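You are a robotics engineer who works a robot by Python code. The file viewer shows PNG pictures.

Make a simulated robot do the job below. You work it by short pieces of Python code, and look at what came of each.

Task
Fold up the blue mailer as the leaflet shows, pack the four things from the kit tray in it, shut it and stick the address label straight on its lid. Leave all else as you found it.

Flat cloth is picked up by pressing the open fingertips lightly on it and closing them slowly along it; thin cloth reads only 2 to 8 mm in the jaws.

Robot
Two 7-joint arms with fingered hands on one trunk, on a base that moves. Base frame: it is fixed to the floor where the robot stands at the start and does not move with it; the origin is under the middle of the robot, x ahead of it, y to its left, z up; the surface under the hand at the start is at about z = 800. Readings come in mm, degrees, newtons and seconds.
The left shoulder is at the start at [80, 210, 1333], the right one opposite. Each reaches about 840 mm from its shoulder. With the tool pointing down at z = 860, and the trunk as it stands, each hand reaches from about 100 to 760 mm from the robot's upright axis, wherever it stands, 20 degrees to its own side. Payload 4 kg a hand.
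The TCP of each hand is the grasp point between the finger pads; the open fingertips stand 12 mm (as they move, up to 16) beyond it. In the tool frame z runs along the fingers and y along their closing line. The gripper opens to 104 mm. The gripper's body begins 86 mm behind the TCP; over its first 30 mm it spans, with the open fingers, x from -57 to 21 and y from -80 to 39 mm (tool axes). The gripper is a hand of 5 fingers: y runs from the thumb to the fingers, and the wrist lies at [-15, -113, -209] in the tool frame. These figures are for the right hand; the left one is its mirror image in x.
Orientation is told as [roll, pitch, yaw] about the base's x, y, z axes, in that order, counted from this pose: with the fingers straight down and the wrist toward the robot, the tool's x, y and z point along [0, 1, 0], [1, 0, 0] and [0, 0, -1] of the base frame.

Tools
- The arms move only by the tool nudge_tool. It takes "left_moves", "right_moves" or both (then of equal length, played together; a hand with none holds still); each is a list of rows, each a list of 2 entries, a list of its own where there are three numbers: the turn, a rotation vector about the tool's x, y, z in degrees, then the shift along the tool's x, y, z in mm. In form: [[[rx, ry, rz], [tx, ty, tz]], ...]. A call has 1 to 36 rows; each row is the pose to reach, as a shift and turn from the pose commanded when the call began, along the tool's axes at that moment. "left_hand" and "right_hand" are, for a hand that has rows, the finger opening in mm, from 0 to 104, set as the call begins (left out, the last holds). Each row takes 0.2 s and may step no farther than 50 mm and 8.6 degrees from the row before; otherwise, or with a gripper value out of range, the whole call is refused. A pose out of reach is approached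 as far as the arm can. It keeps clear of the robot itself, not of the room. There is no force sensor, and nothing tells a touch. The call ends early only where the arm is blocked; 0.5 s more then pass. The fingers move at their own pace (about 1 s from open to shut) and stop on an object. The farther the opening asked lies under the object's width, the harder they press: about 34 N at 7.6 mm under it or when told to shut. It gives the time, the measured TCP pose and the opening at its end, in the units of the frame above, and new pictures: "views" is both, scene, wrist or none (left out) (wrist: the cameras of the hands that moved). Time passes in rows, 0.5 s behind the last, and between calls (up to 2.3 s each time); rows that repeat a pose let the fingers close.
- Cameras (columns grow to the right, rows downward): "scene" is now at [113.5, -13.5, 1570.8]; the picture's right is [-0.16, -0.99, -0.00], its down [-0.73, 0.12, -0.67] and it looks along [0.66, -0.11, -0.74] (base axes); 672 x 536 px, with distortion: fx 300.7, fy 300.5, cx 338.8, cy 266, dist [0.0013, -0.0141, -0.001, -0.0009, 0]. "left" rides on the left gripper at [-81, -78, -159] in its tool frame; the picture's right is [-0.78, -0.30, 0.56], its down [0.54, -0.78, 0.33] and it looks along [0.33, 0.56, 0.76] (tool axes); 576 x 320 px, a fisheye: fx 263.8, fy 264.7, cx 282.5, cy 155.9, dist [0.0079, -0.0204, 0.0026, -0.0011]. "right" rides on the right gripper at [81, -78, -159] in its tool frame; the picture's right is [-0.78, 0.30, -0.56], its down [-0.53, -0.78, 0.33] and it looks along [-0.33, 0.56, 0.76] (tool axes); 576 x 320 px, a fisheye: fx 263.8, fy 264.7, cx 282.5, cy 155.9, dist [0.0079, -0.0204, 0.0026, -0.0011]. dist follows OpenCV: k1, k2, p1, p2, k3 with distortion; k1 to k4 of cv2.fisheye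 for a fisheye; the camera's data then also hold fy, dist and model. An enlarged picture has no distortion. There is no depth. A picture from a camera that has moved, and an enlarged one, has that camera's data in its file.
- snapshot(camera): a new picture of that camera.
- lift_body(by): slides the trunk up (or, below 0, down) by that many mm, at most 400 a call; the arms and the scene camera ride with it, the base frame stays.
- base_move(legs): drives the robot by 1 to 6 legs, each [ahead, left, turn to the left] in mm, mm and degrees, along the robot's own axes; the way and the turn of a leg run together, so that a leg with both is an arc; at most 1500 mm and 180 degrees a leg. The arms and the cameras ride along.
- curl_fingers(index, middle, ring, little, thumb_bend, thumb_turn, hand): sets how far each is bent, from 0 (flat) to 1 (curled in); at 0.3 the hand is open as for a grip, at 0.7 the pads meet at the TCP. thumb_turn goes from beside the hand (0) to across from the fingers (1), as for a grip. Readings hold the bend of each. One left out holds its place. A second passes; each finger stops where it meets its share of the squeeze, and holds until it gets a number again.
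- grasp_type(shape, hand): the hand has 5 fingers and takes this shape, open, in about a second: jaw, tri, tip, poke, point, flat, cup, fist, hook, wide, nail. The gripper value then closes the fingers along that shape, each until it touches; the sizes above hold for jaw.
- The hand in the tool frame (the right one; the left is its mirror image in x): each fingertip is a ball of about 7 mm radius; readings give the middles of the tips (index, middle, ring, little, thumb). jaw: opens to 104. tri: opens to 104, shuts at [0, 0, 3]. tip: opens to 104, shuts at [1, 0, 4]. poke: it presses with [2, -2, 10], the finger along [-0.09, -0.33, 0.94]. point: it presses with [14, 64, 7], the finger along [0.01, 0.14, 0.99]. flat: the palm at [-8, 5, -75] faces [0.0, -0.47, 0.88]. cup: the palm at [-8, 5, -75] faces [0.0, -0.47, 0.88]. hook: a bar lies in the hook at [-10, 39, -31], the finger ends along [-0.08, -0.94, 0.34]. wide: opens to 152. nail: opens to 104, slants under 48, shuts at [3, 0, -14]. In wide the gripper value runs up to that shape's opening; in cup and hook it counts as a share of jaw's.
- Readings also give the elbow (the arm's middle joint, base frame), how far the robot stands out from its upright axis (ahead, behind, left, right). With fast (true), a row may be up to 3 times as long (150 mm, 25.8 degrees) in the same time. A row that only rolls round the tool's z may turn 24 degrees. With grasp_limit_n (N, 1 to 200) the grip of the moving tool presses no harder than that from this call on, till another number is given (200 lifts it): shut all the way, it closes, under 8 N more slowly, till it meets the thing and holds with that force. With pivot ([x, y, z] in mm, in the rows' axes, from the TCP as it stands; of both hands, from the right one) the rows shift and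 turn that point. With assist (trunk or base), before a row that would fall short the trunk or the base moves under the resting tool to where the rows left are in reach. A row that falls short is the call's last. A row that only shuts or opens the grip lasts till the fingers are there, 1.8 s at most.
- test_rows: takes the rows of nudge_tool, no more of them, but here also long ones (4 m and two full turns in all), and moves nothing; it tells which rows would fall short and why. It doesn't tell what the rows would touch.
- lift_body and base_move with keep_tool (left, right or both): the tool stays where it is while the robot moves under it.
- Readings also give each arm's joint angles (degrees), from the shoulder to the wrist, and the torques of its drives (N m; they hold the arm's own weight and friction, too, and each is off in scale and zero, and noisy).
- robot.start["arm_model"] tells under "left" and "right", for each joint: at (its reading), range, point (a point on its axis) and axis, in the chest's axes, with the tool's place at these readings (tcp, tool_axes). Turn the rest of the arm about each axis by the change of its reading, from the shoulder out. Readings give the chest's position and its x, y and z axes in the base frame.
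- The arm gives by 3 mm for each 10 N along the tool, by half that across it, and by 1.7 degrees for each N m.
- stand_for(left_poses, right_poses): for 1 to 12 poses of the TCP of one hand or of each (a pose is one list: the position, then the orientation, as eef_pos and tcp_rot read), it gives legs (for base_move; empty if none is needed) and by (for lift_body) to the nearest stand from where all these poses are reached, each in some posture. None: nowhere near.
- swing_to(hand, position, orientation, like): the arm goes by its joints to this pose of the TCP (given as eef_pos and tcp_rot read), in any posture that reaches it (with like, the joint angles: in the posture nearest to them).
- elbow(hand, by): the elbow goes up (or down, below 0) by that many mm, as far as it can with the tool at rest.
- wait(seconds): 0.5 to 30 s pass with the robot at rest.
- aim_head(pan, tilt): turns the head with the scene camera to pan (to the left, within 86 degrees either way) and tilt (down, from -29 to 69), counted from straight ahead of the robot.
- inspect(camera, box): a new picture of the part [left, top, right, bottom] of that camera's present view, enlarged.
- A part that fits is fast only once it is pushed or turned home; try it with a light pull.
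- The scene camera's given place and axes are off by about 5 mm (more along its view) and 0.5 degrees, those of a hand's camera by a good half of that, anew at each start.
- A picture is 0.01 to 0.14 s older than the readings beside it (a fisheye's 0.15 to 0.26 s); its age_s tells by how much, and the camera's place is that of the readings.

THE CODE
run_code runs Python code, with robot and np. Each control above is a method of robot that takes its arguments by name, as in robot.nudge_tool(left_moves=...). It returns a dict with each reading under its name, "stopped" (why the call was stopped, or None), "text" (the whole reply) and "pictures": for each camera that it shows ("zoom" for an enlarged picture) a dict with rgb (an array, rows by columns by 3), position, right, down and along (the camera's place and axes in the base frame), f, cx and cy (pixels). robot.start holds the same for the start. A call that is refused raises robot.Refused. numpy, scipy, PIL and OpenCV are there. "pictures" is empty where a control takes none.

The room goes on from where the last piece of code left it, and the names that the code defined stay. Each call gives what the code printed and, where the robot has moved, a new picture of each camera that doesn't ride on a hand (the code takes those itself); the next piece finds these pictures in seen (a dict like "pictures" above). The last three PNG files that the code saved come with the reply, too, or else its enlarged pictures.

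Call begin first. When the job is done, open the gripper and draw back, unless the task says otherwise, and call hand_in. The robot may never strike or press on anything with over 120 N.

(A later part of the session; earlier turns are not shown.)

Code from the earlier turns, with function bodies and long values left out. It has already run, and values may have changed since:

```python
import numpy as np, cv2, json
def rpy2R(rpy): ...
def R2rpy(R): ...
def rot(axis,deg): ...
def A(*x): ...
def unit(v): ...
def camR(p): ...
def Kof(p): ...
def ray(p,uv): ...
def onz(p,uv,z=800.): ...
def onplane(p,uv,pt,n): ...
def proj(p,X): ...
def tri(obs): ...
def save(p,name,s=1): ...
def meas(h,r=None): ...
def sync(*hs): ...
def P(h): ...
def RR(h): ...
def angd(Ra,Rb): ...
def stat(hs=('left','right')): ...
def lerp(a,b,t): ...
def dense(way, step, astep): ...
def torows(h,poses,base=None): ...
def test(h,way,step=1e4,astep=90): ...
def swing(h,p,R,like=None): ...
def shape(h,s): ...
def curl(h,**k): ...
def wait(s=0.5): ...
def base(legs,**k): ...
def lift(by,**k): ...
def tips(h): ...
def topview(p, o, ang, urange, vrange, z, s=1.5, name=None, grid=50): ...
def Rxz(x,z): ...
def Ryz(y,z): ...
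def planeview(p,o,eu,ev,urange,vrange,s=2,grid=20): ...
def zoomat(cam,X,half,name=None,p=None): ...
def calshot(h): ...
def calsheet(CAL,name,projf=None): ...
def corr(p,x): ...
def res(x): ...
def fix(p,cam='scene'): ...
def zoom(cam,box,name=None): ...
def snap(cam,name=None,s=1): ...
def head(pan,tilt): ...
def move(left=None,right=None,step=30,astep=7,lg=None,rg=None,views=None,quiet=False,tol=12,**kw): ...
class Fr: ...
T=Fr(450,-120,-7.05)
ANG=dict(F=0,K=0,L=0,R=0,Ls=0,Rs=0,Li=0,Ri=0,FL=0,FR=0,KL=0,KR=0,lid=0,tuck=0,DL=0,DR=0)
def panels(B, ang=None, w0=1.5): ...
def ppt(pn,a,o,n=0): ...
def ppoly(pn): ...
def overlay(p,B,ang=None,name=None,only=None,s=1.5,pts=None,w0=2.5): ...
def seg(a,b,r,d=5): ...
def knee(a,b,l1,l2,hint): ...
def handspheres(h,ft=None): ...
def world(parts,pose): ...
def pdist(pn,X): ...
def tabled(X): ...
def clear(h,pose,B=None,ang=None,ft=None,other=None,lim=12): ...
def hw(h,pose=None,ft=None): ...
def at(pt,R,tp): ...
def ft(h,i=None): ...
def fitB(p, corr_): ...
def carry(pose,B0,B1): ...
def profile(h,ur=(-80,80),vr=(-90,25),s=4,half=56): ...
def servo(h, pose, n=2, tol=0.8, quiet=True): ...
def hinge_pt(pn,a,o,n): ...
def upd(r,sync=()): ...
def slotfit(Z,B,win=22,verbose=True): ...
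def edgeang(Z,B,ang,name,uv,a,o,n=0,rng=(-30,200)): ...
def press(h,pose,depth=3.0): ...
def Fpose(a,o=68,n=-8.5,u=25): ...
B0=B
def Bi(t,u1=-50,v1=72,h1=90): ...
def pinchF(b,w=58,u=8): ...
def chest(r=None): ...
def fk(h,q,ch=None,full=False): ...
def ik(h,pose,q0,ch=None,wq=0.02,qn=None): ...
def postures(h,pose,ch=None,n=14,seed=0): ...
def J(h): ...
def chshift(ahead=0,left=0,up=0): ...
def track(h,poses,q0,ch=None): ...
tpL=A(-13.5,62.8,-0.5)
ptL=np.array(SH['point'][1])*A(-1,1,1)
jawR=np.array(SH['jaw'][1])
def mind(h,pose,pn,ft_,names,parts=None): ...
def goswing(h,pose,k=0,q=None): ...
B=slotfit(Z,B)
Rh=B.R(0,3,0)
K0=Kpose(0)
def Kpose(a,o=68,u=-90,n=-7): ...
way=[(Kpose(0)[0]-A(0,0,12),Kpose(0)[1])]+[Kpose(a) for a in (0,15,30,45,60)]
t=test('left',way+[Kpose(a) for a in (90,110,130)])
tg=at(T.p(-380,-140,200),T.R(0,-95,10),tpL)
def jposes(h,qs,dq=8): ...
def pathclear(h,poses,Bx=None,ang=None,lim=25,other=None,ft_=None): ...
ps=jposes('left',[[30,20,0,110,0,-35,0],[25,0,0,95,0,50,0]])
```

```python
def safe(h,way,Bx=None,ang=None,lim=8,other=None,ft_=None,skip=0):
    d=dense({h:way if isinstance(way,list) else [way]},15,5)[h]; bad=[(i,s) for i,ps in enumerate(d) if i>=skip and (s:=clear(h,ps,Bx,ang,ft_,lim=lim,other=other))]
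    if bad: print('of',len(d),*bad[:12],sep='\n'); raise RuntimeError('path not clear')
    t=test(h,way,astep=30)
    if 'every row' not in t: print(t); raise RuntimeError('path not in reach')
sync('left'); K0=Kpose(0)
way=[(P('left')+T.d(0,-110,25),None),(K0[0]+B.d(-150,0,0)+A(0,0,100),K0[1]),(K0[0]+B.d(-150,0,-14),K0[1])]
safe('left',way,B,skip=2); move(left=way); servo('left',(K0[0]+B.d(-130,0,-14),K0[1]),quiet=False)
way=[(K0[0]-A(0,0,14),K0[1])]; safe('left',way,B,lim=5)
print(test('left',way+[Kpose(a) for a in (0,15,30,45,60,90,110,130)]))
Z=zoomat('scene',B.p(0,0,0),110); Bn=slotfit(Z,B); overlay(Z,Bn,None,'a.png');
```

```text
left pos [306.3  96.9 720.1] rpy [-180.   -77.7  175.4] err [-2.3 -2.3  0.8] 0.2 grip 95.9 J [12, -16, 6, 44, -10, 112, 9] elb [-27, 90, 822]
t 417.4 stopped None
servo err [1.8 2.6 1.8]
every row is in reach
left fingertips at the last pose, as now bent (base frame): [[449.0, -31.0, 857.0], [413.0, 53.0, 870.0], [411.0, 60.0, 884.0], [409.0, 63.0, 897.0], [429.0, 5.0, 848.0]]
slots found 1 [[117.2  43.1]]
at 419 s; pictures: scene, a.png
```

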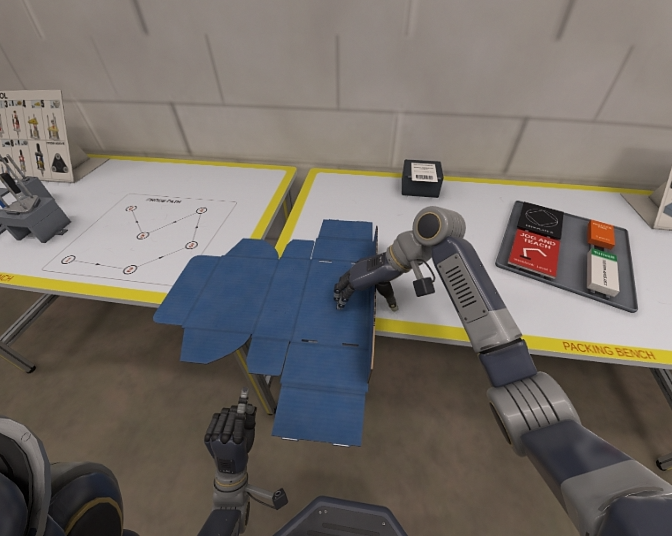

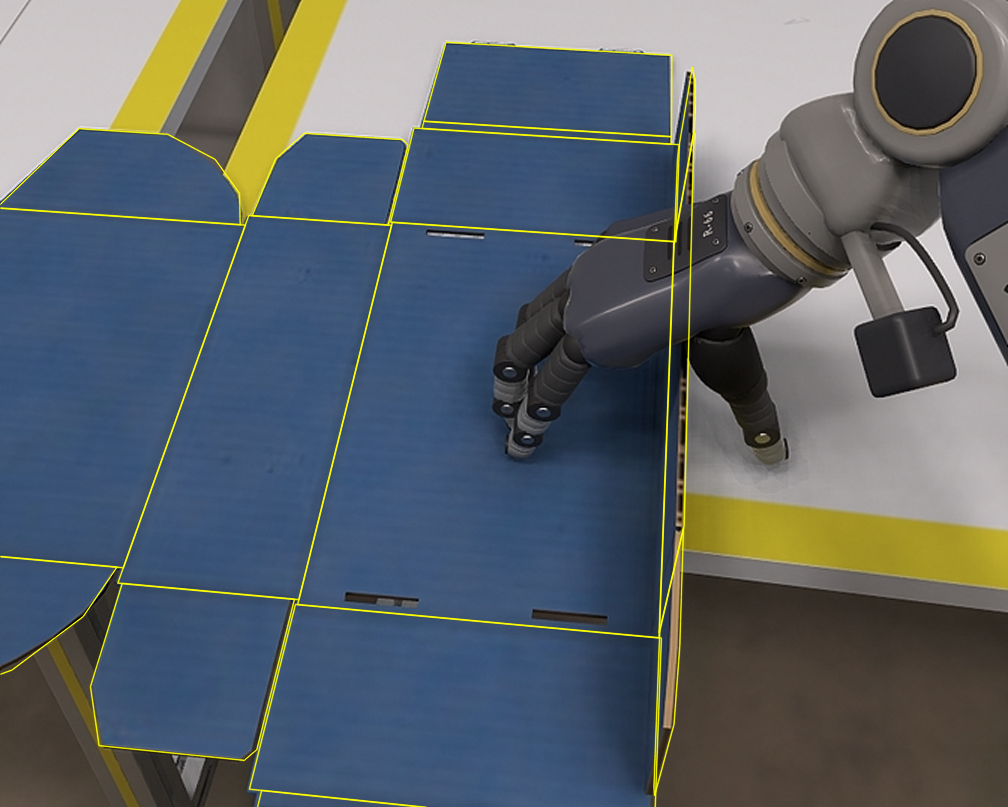

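```python
move(left=way,step=15)
r=move(left=[Kpose(a) for a in (0,15,30,45,60)],step=8); print(B.inv(tips('left')[0]),ft('left',0),B.inv(tips('right')))
Z=zoomat('scene',B.p(0,60,80),150); overlay(Z,B,{'K':58},'a.png');
```

```text
left pos [454.8  86.9 717.6] rpy [179.9 -77.7 176. ] err [-3.4 -0.5 -1.7] 0.4 grip 95.9 J [9, 8, 3, 25, -7, 107, 5] elb [100, 100, 803]
t 421.1 stopped None
left pos [465.7  91.  809.6] rpy [ 101.2  -55.9 -114.1] err [-2.5  1.6 -2.8] 0.5 grip 0.0 J [20, -3, 13, 69, -47, 86, 14] elb [39, 90, 808]
t 424.4 stopped None
[-82.6 120.8  55.1] [-13.5  64.   -0.6] [[ -30.9   -9.5   11.4]
 [ -14.    -7.3    9.3]
 [   3.    -7.5   14.6]
 [  18.1   -9.3   33.8]
 [ -24.6 -127.3   14.7]]
at 424 s; pictures: scene, a.png
```

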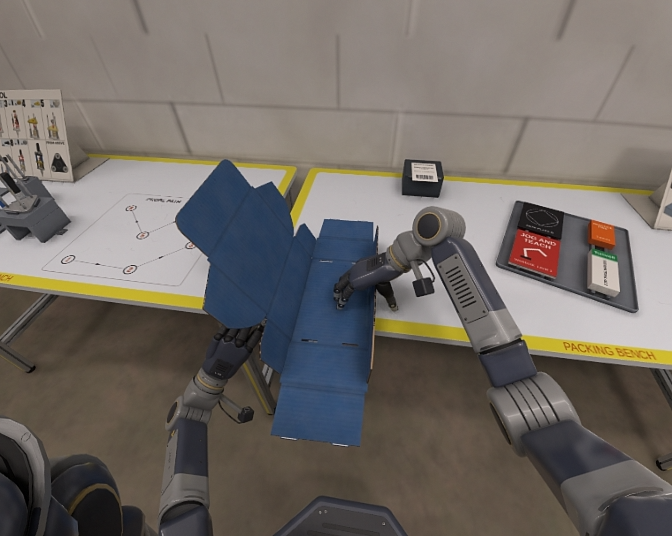

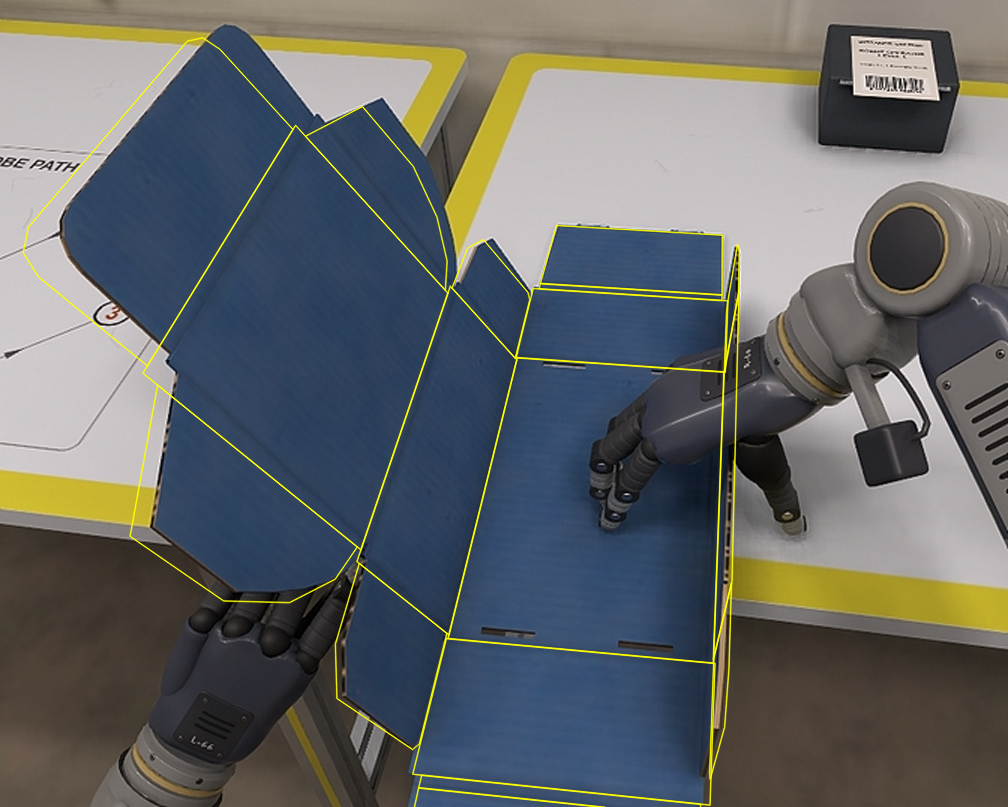

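```python
r=move(left=[Kpose(a) for a in (75,90,103)],step=8)
Z=zoomat('scene',B.p(0,60,120),170); overlay(Z,B,{'K':104},'a.png')
r=move(left=[Kpose(a) for a in (90,75,58)],step=10); wait(1)
move(right=(P('right')+A(0,0,18),None),step=8,quiet=True); shape('right','jaw'); sync('right')
Rhold=at(B.p(-15,-41,10),Rh,jawR[1]); print(clear('right',Rhold,B,{'K':131,'lid':3},jawR,lim=20))
move(right=(Rhold[0]+A(0,0,10),Rh),step=10,quiet=True); servo('right',(Rhold[0]+A(0,0,8),Rh)); press('right',Rhold,9)
Z=zoomat('scene',B.p(0,60,120),170); overlay(Z,B,{'K':70},'b.png');
```

```text
left pos [470.5  59.2 848.1] rpy [  86.7  -30.9 -104.6] err [ 1.5  3.1 -0.7] 0.3 grip 0.0 J [19, -6, 14, 94, -72, 76, 20] elb [28, 84, 806]
t 426.5 stopped None
left pos [467.3  90.3 808.5] rpy [ 102.   -57.4 -114.7] err [-0.7 -0.1 -1.5] 0.6 grip 0.0 J [20, -3, 13, 68, -46, 86, 14] elb [41, 86, 807]
t 428.4 stopped None
index/base:-0 middle/base:0 index/table:3 middle/table:3 ring/base:4 ring/table:7 palm/F:10
press right z 15.3 over cmd 7.3 tips [11.3 10.7 14.3 33.4 15.3] [0.28, 7.24, 0.51, 1.35, -0.82, 0.1, -0.01]
at 435 s; pictures: scene, a.png, b.png
```

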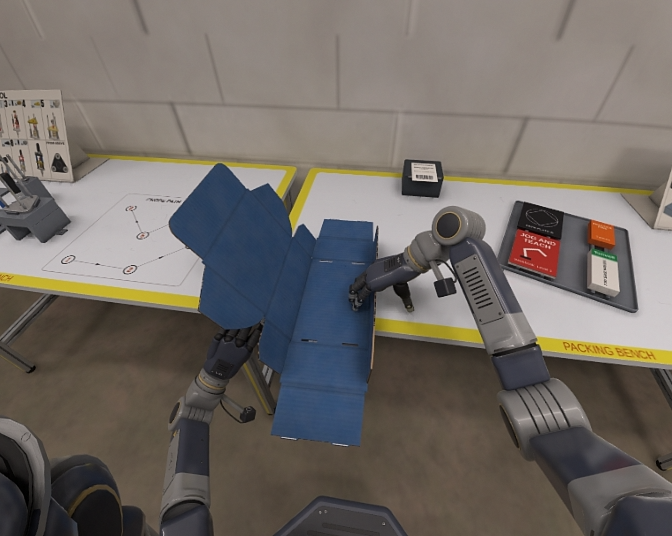

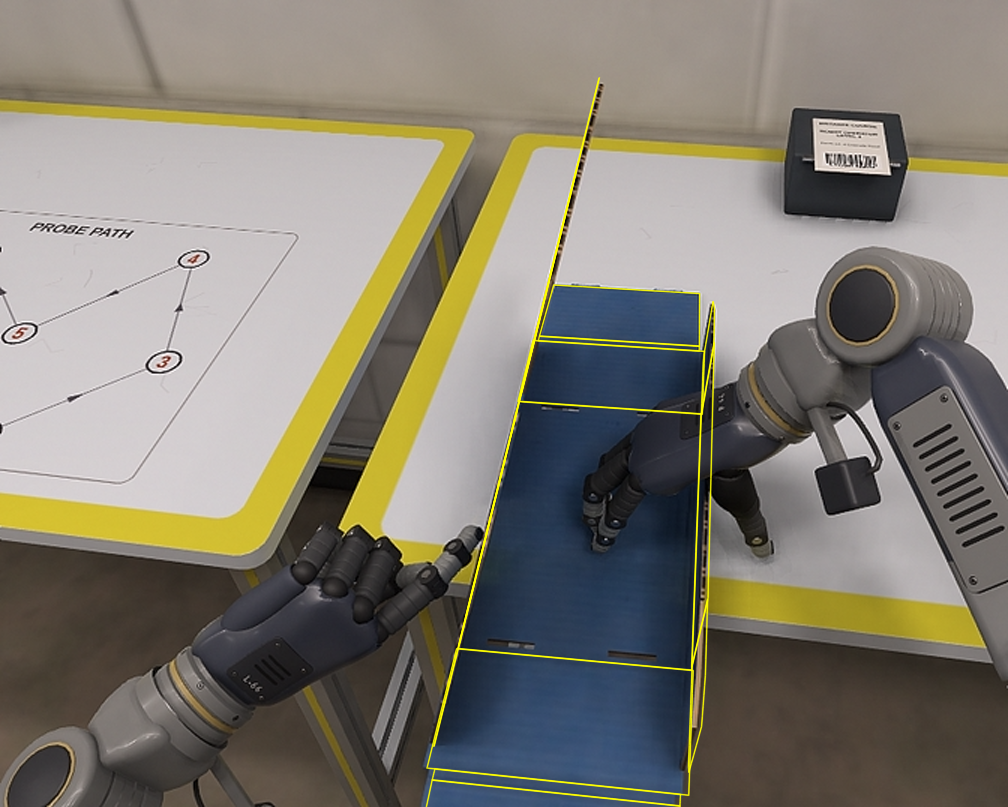

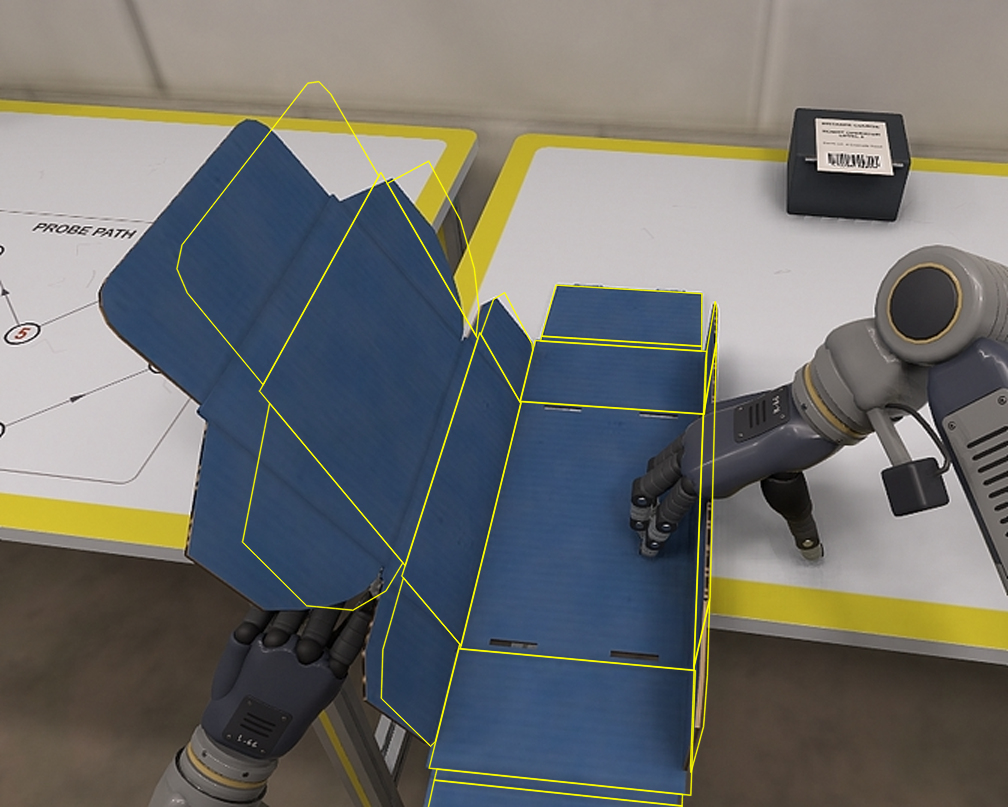

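```python
r=move(left=[Kpose(a) for a in (75,90,105,116,126)],step=8); print(B.inv(tips('left')[0]),B.inv(tips('right'))[1])
Z=zoomat('scene',B.p(0,20,130),170); overlay(Z,B,{'K':127},'a.png')
r=move(left=[Kpose(a) for a in (115,100,85,68)],step=8); wait(2)
Z=zoomat('scene',B.p(0,60,140),170); overlay(Z,B,{'K':85},'b.png');
```

```text
left pos [465.1  36.2 854.5] rpy [  82.6  -17.1 -102.1] err [-1.   2.3 -0.8] 0.5 grip 95.9 J [16, -8, 13, 104, -85, 71, 23] elb [15, 87, 809]
t 437.9 stopped None
[-74.5  49.8  60.2] [-15.1 -42.   10.4]
left pos [467.6  85.5 818.7] rpy [  97.3  -51.6 -111.6] err [-1.4  0.6 -2.6] 0.3 grip 95.9 J [19, -4, 15, 74, -52, 84, 15] elb [41, 86, 808]
t 440.4 stopped None
at 442 s; pictures: scene, a.png, b.png
```

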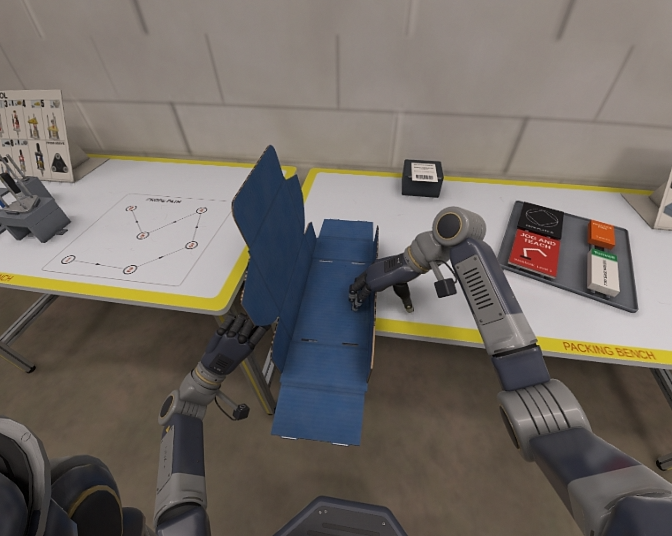

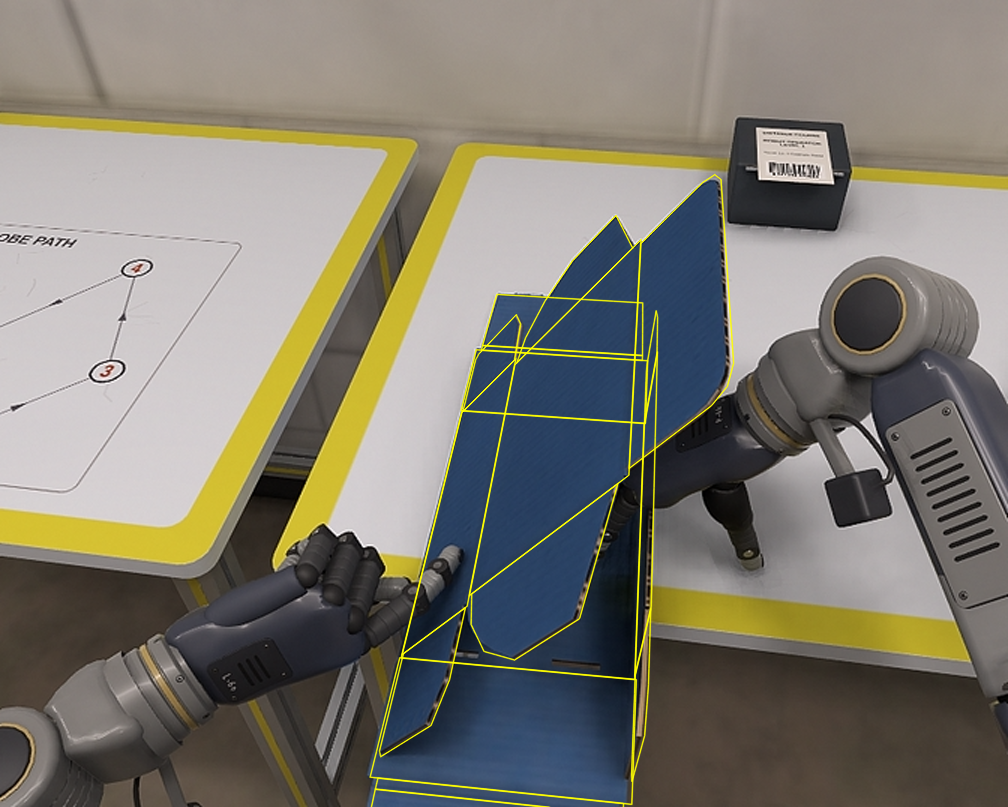

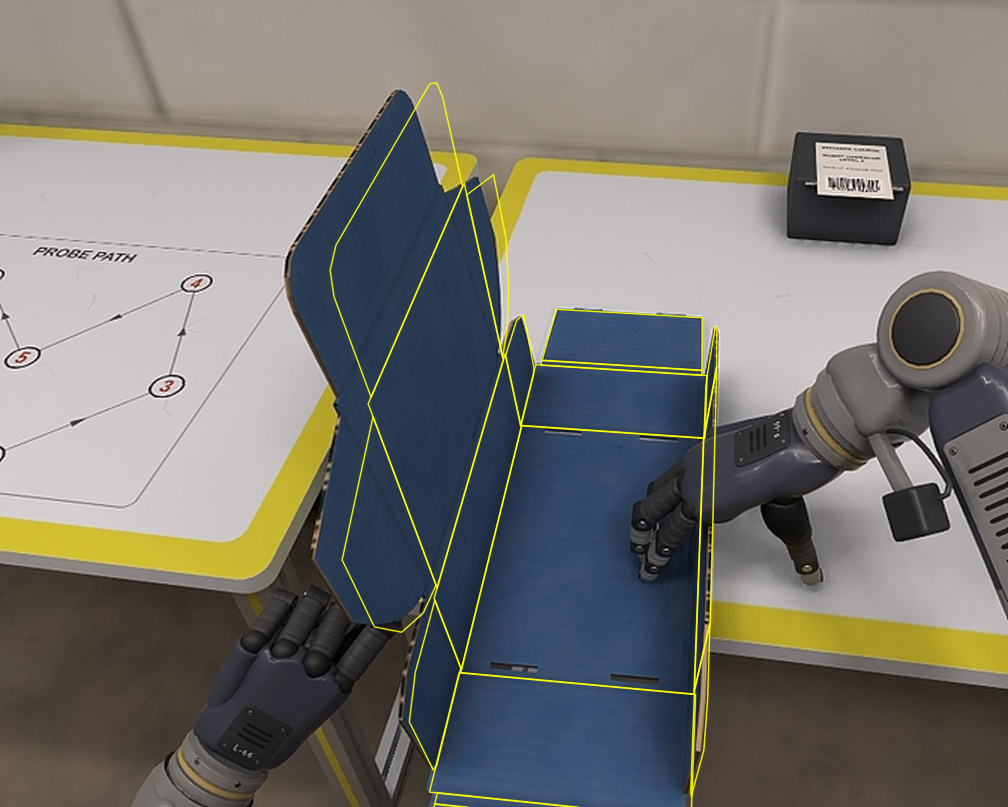

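```python
r=move(left=[Kpose(a) for a in (85,100,115,126,135)],step=8); print(B.inv(tips('left')[0]),B.inv(tips('right'))[1])
Z=zoomat('scene',B.p(0,20,130),170); overlay(Z,B,{'K':136},'a.png')
r=move(left=[Kpose(a) for a in (125,110,95,75)],step=8); wait(2)
Z=zoomat('scene',B.p(0,60,140),170); overlay(Z,B,{'K':88},'b.png');
```

```text
left pos [463.8  28.6 856.5] rpy [  81.2  -11.6 -101.3] err [-1.   3.2  1.1] 0.5 grip 95.9 J [14, -9, 13, 108, -92, 69, 24] elb [12, 88, 811]
t 445.3 stopped None
[-74.2  41.1  55.9] [-14.4 -41.4  12.4]
left pos [469.6  80.9 827.4] rpy [  94.8  -47.9 -109.7] err [ 0.1  0.8 -0.9] 0.7 grip 0.0 J [18, -4, 16, 78, -55, 82, 16] elb [36, 83, 808]
t 447.9 stopped None
at 450 s; pictures: scene, a.png, b.png
```

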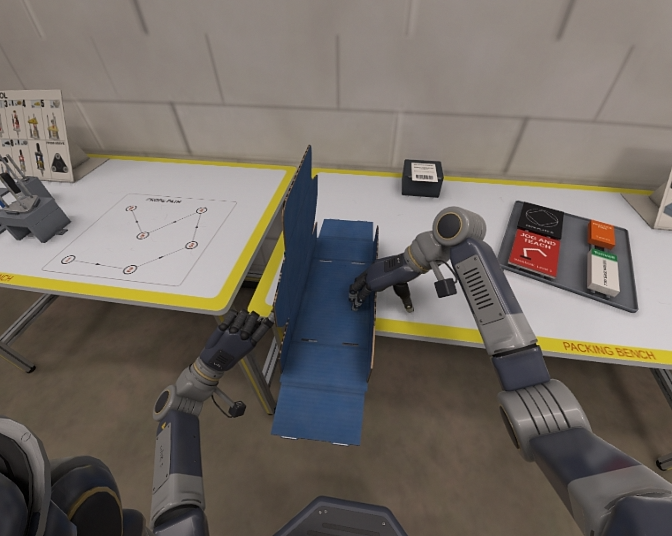

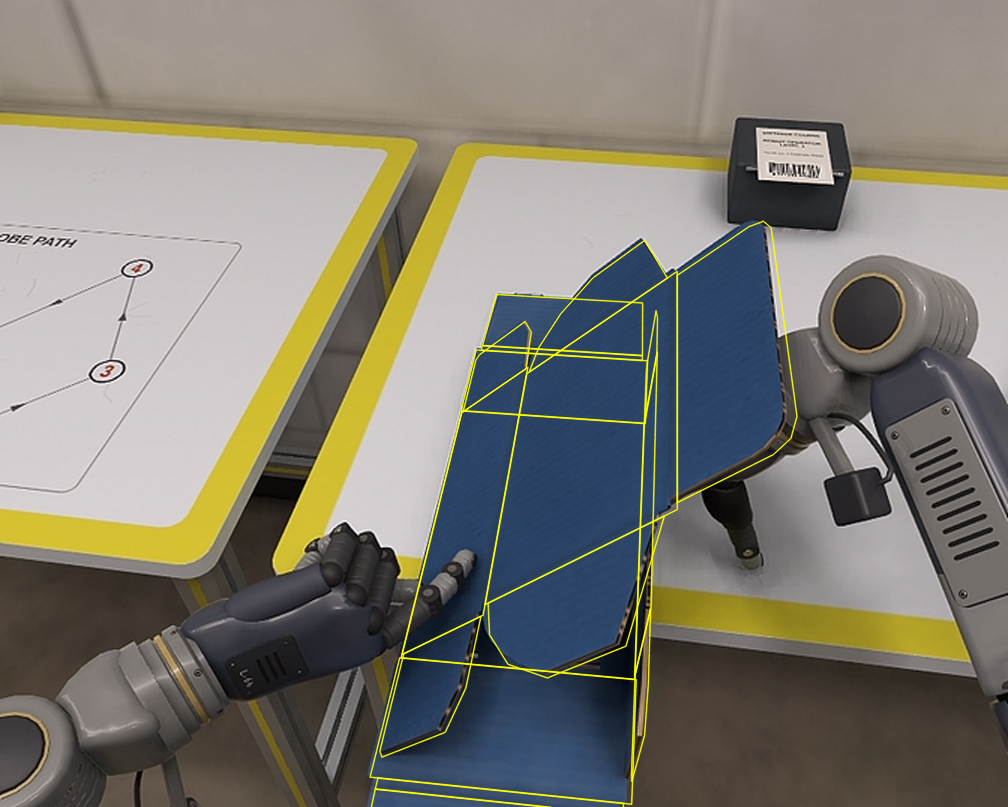

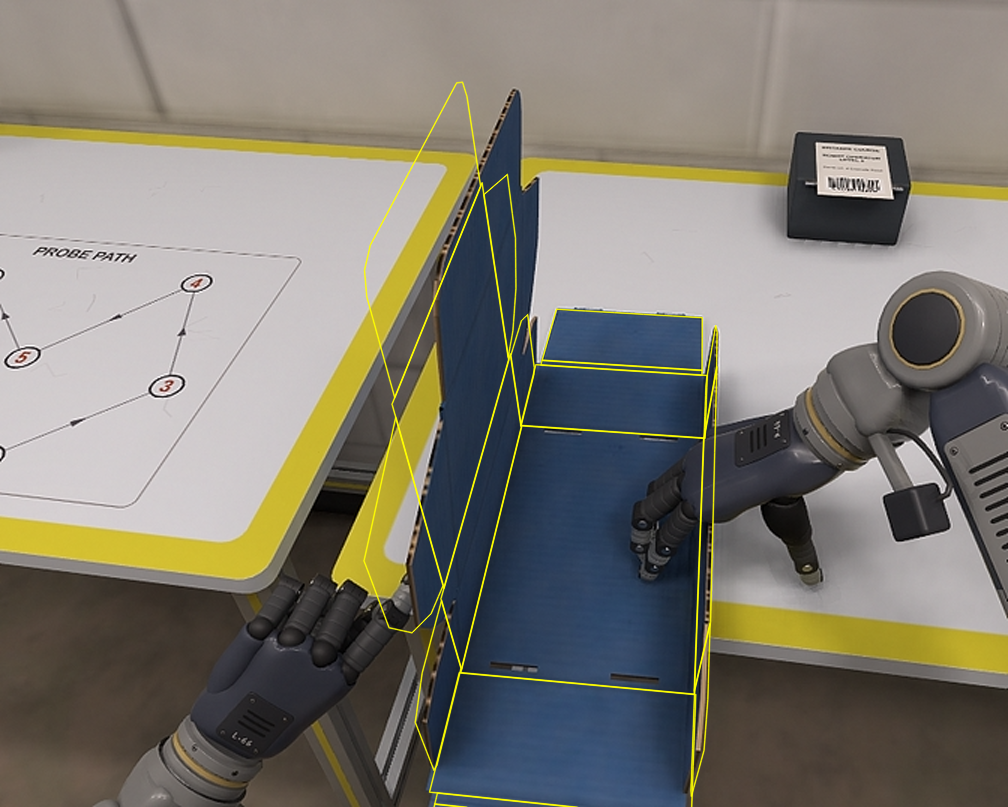

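```python
ims=[]
for i in range(3):
    wait(3); Z=zoomat('scene',B.p(0,60,140),170); ims.append(overlay(Z,B,{'K':95},s=1,only=['K','lid','tuck','F']))
save(np.hstack([i[:,150:520] for i in ims]),'a.png',1.3)
```

```text
at 459 s; pictures: scene, a.png
```

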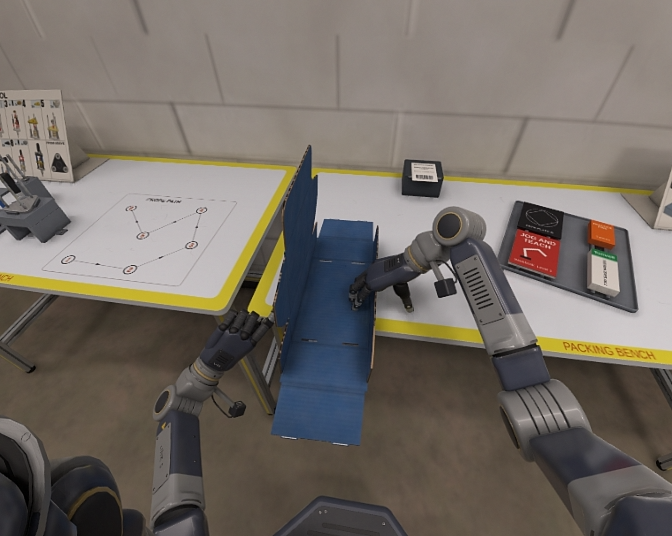

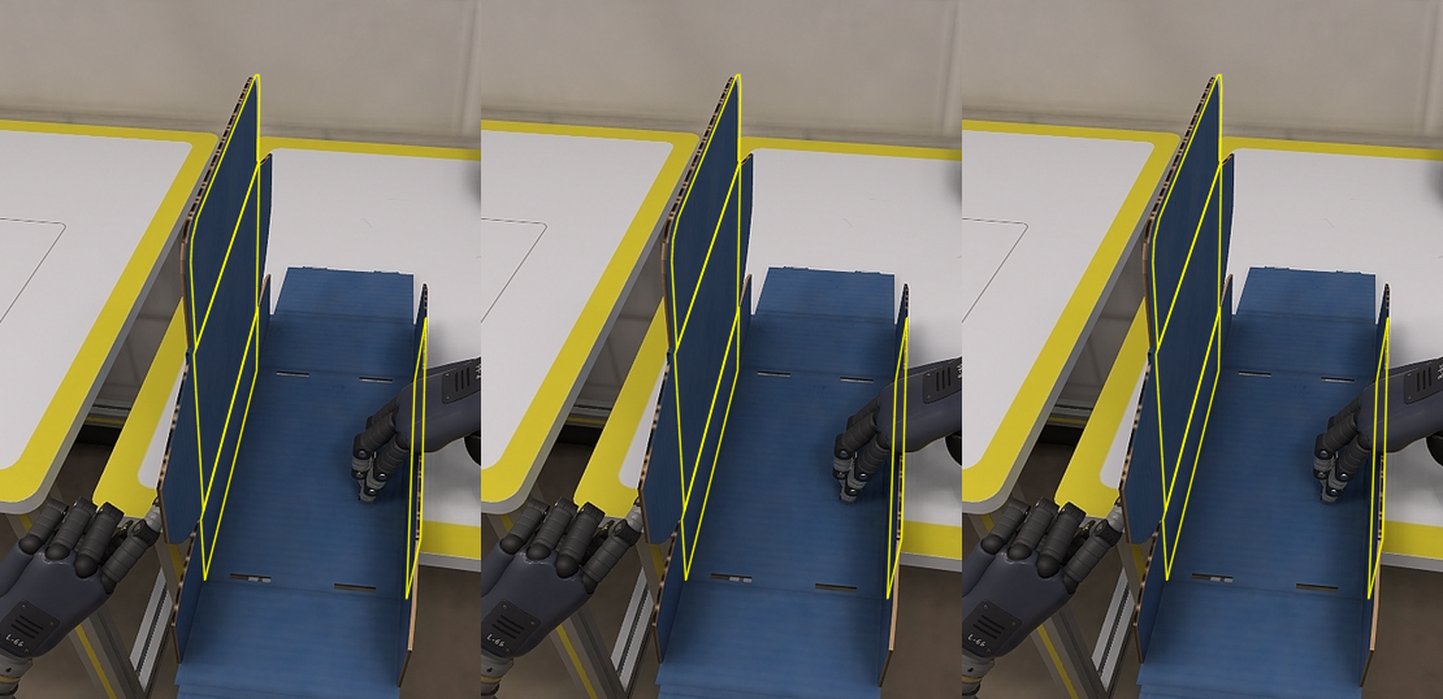

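```python
ANG['K']=94.3
move(left=[(P('left')+B.d(-140,20,0),None),(P('left')+B.d(-160,160,60),None)],right=[(P('right')+A(0,0,20),None),(P('right')+A(0,0,100),None)],step=20)
sync()
lift(200); stat()
ps=jposes('left',[[35,5,0,95,0,20,0],[35,10,0,100,0,-50,0]])
pathclear('left',ps,B,other=hw('right'),lim=60); print([T.inv(p_[0]).round() for p_ in ps[::3]])
```

```text
left pos [319.5 253.8 887.9] rpy [  94.7  -47.9 -109.7] err [-3.1  1.6 -0.4] 0.6 grip 0.0 J [-32, -12, 104, 82, -49, 110, 45] elb [21, 119, 810]
right pos [ 487.  -177.5  907.4] rpy [ 0.   2.9 85.4] err [-0.9 -0.6 -0.6] 0.1 grip 101.1 J [4, 60, -28, 70, 61, -105, -51] elb [271, -378, 940]
t 463.6 stopped None
[-25.9, -99.2, 1301.3] None
left pos [ 320.2  254.  1086.9] rpy [  94.5  -47.9 -109.7] err [0. 0. 0.] 0.0 grip 0.0 J [-32, -12, 104, 82, -49, 110, 46] elb [17, 122, 1006]
right pos [ 487.7 -177.9 1105.9] rpy [ 0.   2.9 85.4] err [0. 0. 0.] 0.0 grip 101.1 J [4, 61, -27, 70, 61, -106, -51] elb [272, -377, 1138]
t 466.6 stopped None
[array([-364., -159.,  302.]), array([-403., -111.,  342.]), array([-444.,  -70.,  366.]), array([-469.,  -22.,  370.]), array([-461.,   34.,  359.]), array([-473.,   51.,  295.]), array([-468.,   43.,  231.]), array([-446.,   13.,  175.])]
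at 467 s; pictures: scene
```

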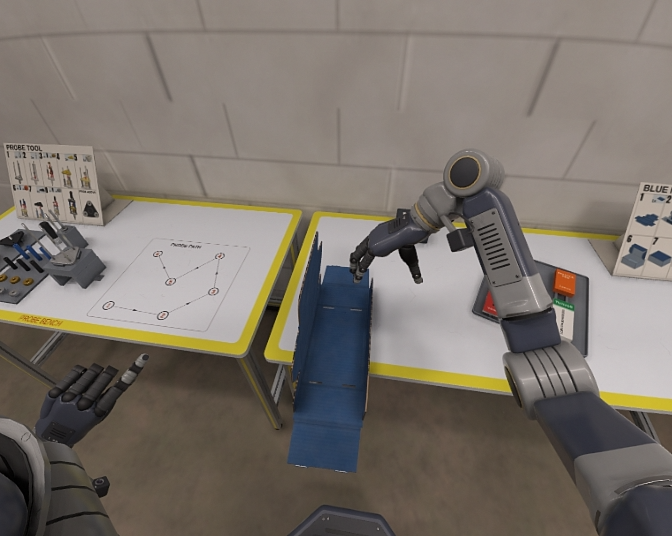

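```python
move(left=ps,step=45,astep=8); sync()
p=head(0,52)
Z=zoomat('scene',B.p(0,0,40),110); B=slotfit(Z,B)
B0=B; q0=T.inv(B0.o); h0=B0.h-T.h
def pinchFR(b,w=58,u=-12): return (b.p(u,-81,w),b.R(0,0,0))
way=[pinchFR(B,160)]; safe('right',way,B)
move(right=way,rg=50); servo('right',pinchFR(B,125))
print(test('right',[pinchFR(B)]+[pinchFR(Bi(t,-20,45,3)) for t in np.linspace(0,1,10)[1:]]))
move(right=pinchFR(B),step=15); servo('right',pinchFR(B),quiet=False)
r=move(right=[None]*4,rg=0,grasp_limit_n=20); print(ft('right'))
Z=zoomat('scene',B.p(0,0,60),130); overlay(Z,B,None,'a.png');
```

```text
NOTE: ['left hand out of reach, approached as far as the arm can: row 21 (row 21: joint 5 at its end (1 is at the shoulder); short by 11.0 mm and 3.0 degrees)']
STOPPED: None ['left']
left pos [ 537.2  331.4 1003.2] rpy [  0.1 -33.5  28.2] err [19.9 10.2 28.2] 10.5 grip 0.0 J [-23, 63, 110, 100, -163, 49, 89] elb [302, -48, 1172]
t 471.3 stopped None
Traceback (most recent call last):
  File "code58", line 2, in <module>
    move(left=ps,step=45,astep=8); sync()
    ~~~~^^^^^^^^^^^^^^^^^^^^^^^^^
RuntimeError: move fell short
at 471 s; pictures: scene
```

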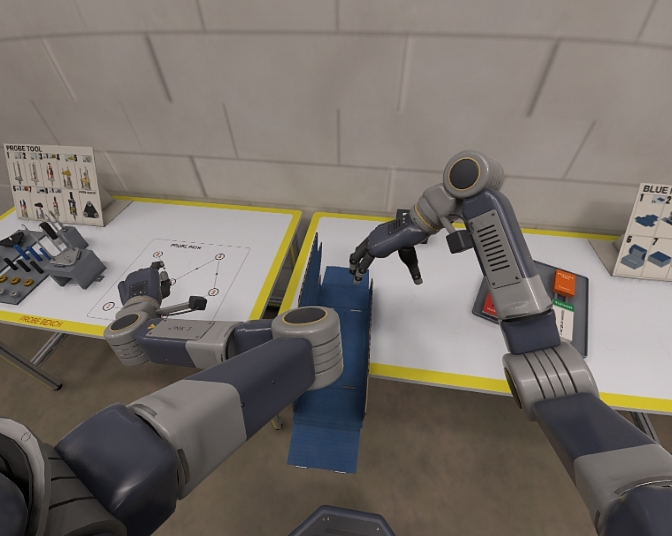

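```python
move(right=(P('right')+T.d(200,0,20),T.R(0,-10,70)))
base([[-200,0,0]])
r=upd(robot.elbow(hand='left',by=-200)); stat(['left']); sync()
tg=(T.p(-330,-180,300),T.R(0,-40,-10))
ps=[c for c in postures('left',tg,n=24) if c[1][5]<0 and abs(c[1][2])<40]; print(ps[:3])
for c in ps[:4]:
    if goswing('left',tg,q=c[1]): break
```

```text
right pos [ 463.7 -380.7 1128.6] rpy [  0.1 -10.   63.2] err [ 0.5 -4.3  2.7] 0.3 grip 101.1 J [40, 55, -29, 81, 76, -104, -50] elb [182, -496, 1120]
t 473.1 stopped None
[-221.1, -73.5, -6.5] None
left pos [ 338.9  352.3 1002.9] rpy [  0.  -33.5  28.6] err [ 2.8 -1.4  0.1] 0.0 grip 0.0 J [-25, 58, 107, 100, -164, 47, 97] elb [88, -28, 1145]
t 476.2 stopped None
[(0.26, [31, 14, 18, 109, 57, -74, -50], [-195, -547, 208]), (0.26, [32, 14, 16, 109, 58, -74, -50], [-196, -548, 208]), (0.26, [41, 14, 5, 109, 59, -72, -48], [-204, -557, 208])]
left pos [ 311.3  230.4 1099.5] rpy [ -0.1 -40.1 -16.8] err [-0.6  0.8 -0.5] 0.2 grip 0.0 J [-15, 53, 92, 110, 25, -104, -82] elb [94, 19, 1123]
t 481.8 stopped None
at 482 s; pictures: scene
```

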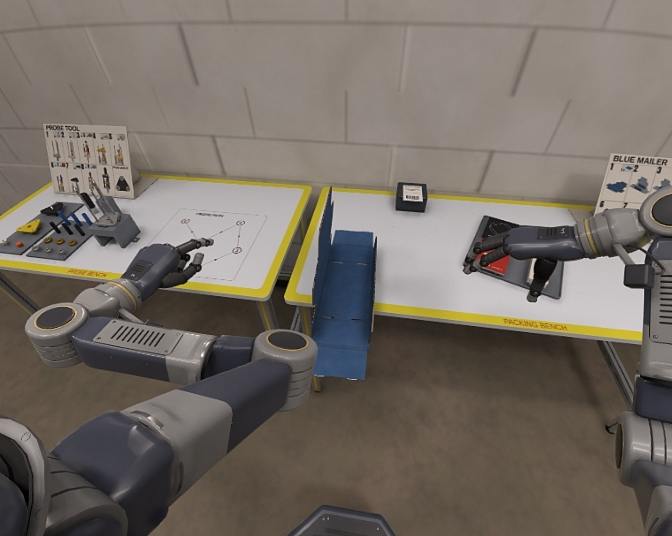

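```python
r=upd(robot.elbow(hand='left',by=-300)); stat(['left']); sync()
move(left=(T.p(-420,-250,280),T.R(0,-30,-30)))
base([[260,0,0]]); stat()
p=head(0,55)
Z=zoomat('scene',B.p(0,0,40),110); B=slotfit(Z,B)
B0=B; q0=T.inv(B0.o); h0=B0.h-T.h
def pinchFR(b,w=58,u=-12): return (b.p(u,-81,w),b.R(0,0,0))
way=[pinchFR(B,170)]; safe('right',way,B)
print(test('right',way+[pinchFR(B)]+[pinchFR(Bi(t,-20,45,3)) for t in np.linspace(0,1,10)[1:]]))
```

```text
left pos [ 310.8  229.8 1099. ] rpy [ -0.1 -40.1 -16.9] err [-1.1  0.2 -1. ] 0.2 grip 0.0 J [5, 19, 48, 110, 53, -81, -55] elb [-39, 106, 1014]
t 483.6 stopped None
left pos [ 256.8  328.2 1082.2] rpy [  0.2 -30.  -37. ] err [3.4 0.7 2.2] 0.2 grip 0.0 J [42, 38, 32, 85, 55, -116, -70] elb [23, 212, 1058]
t 485.6 stopped None
[28.1, -105.6, -6.9] None
left pos [ 510.6  297.8 1082.8] rpy [  0.  -29.9 -37.2] err [0. 0. 0.] 0.0 grip 0.0 J [42, 38, 32, 85, 55, -116, -70] elb [276, 183, 1057]
right pos [ 517.8 -385.3 1128.7] rpy [ 0.3 -9.9 63.1] err [0. 0. 0.] 0.0 grip 101.1 J [40, 55, -29, 81, 76, -104, -50] elb [238, -502, 1117]
t 488.3 stopped None
slots 2 res 1.1 shift [2.  1.3] -0.32 Fr(T u=-50.3 v=67.8 h=92.24)
every row is in reach
right fingertips at the last pose, as now bent (base frame): [[477.0, -87.0, 855.0], [477.0, -104.0, 854.0], [475.0, -121.0, 858.0], [472.0, -136.0, 877.0], [360.0, -84.0, 856.0]]
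at 489 s; pictures: scene, 416_zoom.png
```

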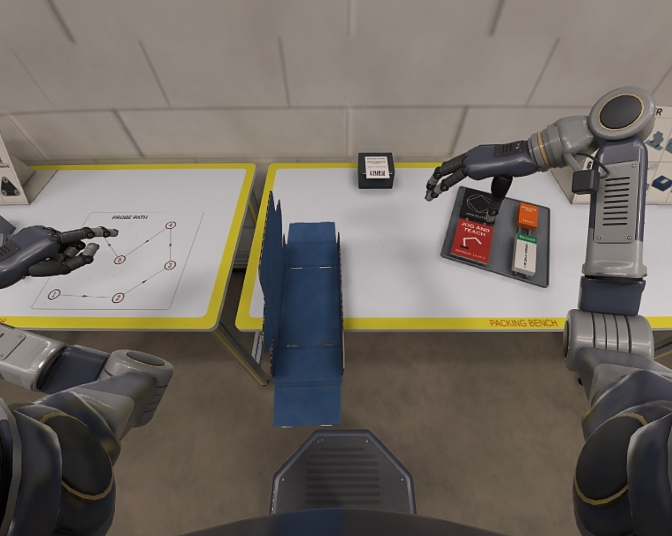

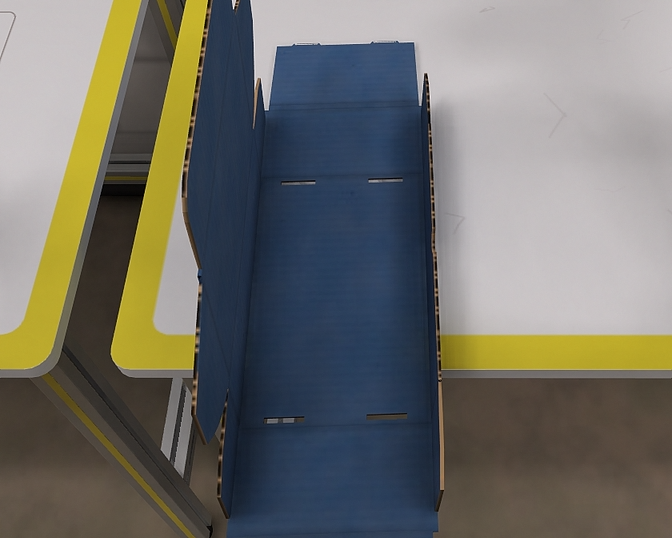

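```python
move(right=way,rg=50); servo('right',pinchFR(B,125))
move(right=pinchFR(B),step=15); servo('right',pinchFR(B),quiet=False)
r=move(right=[None]*4,rg=0,grasp_limit_n=20); print(ft('right'))
move(right=[pinchFR(Bi(t,15,45,4),58.5) for t in np.linspace(0,0.5,6)[1:]],step=10,astep=2.5)
B=Bi(0.5,15,45,4).sub(0,0,-4)
Z=zoomat('scene',B.p(0,0,60),150); overlay(Z,B,None,'a.png');
```

```text
right pos [ 505.1 -161.6  970.8] rpy [-0.2  0.1 85.2] err [ 0.4 -3.5  0.8] 0.2 grip 49.9 J [15, 44, -47, 77, 63, -86, -55] elb [257, -410, 1078]
t 492.6 stopped None
right pos [ 502.9 -160.1  860. ] rpy [ 0.  -0.3 85.3] err [-1.8 -2.   2. ] 0.3 grip 49.9 J [14, 36, -50, 64, 61, -74, -68] elb [232, -398, 1054]
t 495.1 stopped None
servo err [-0.1 -3.2  0.4]
right pos [ 504.5 -161.3  858.2] rpy [-0.5 -0.2 85.4] err [-0.1  0.  -0.2] 0.1 grip 0.0 J [14, 36, -50, 64, 61, -73, -69] elb [233, -399, 1052]
t 499.2 stopped None
[[  5.6   4.8   2.7]
 [-11.3   4.    3.7]
 [-27.5   3.1  -0.1]
 [-42.8   1.8 -12.1]
 [  1.7  -7.2   2.6]]
right pos [ 439.4 -150.1  858.4] rpy [ 0.3  0.2 41.1] err [ 0.2  3.5 -0.1] 0.4 grip 0.2 J [22, 6, -50, 94, 18, -64, -22] elb [91, -345, 1004]
t 503.9 stopped None
at 504 s; pictures: scene, a.png
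```

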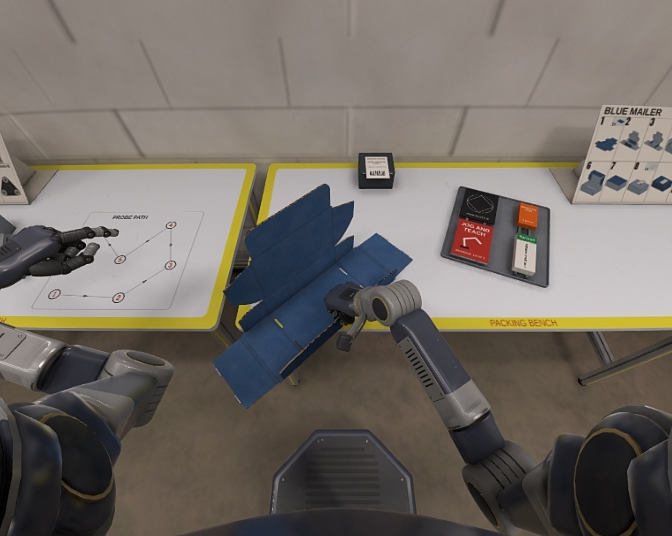

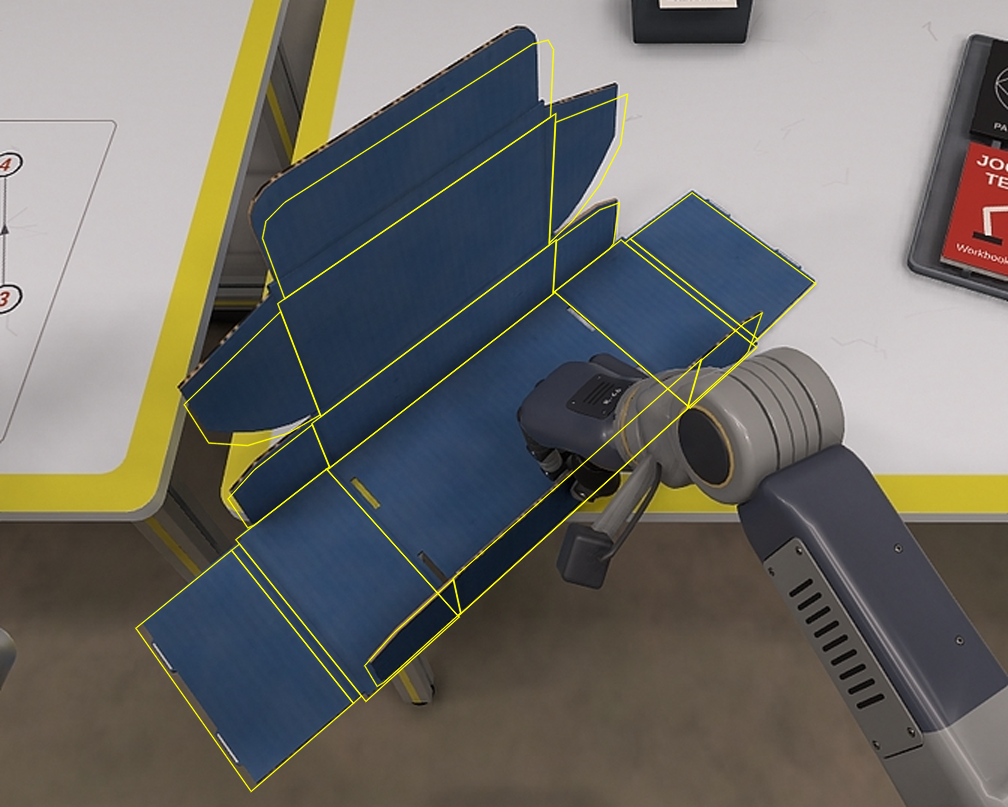

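```python
move(right=[pinchFR(Bi(t,15,45,4),58.5) for t in np.linspace(0.5,1,6)[1:]],step=10,astep=2.5)
B=Bi(1,15,45,4).sub(0,0,-4)
move(right=[None]*3,rg=50,quiet=True)
move(right=[(P('right')+A(0,0,60),None),(T.p(330,-20,200),T.R(0,-20,40))],step=20)
base([[50,-50,0]])
p=head(0,57)
Z=zoomat('scene',B.p(0,0,80),150); Z2=zoomat('scene',B.p(0,0,30),80); B=slotfit(Z2,B); ANG['K']=92; overlay(Z,B,None,'a.png'); overlay(Z2,B,None,'b.png');
```

```text
right pos [ 413.5 -121.3  856.8] rpy [-0.3  0.3 -3. ] err [ 0.9  2.8 -1.7] 0.4 grip 0.2 J [6, 6, -59, 95, -23, -75, 52] elb [101, -346, 1003]
t 508.3 stopped None
right pos [ 387.5 -440.7  998.8] rpy [  0.  -19.7  32.6] err [-2.1  4.4 -1.2] 0.5 grip 49.4 J [44, 8, 3, 109, 58, -102, -66] elb [95, -338, 1004]
t 514.9 stopped None
[66.7, -160.5, -6.9] None
slots 2 res 0.0 shift [-1.9 -0.6] 2.66 Fr(T u=13.1 v=44.4 h=2.66)
at 518 s; pictures: scene, a.png, b.png
```

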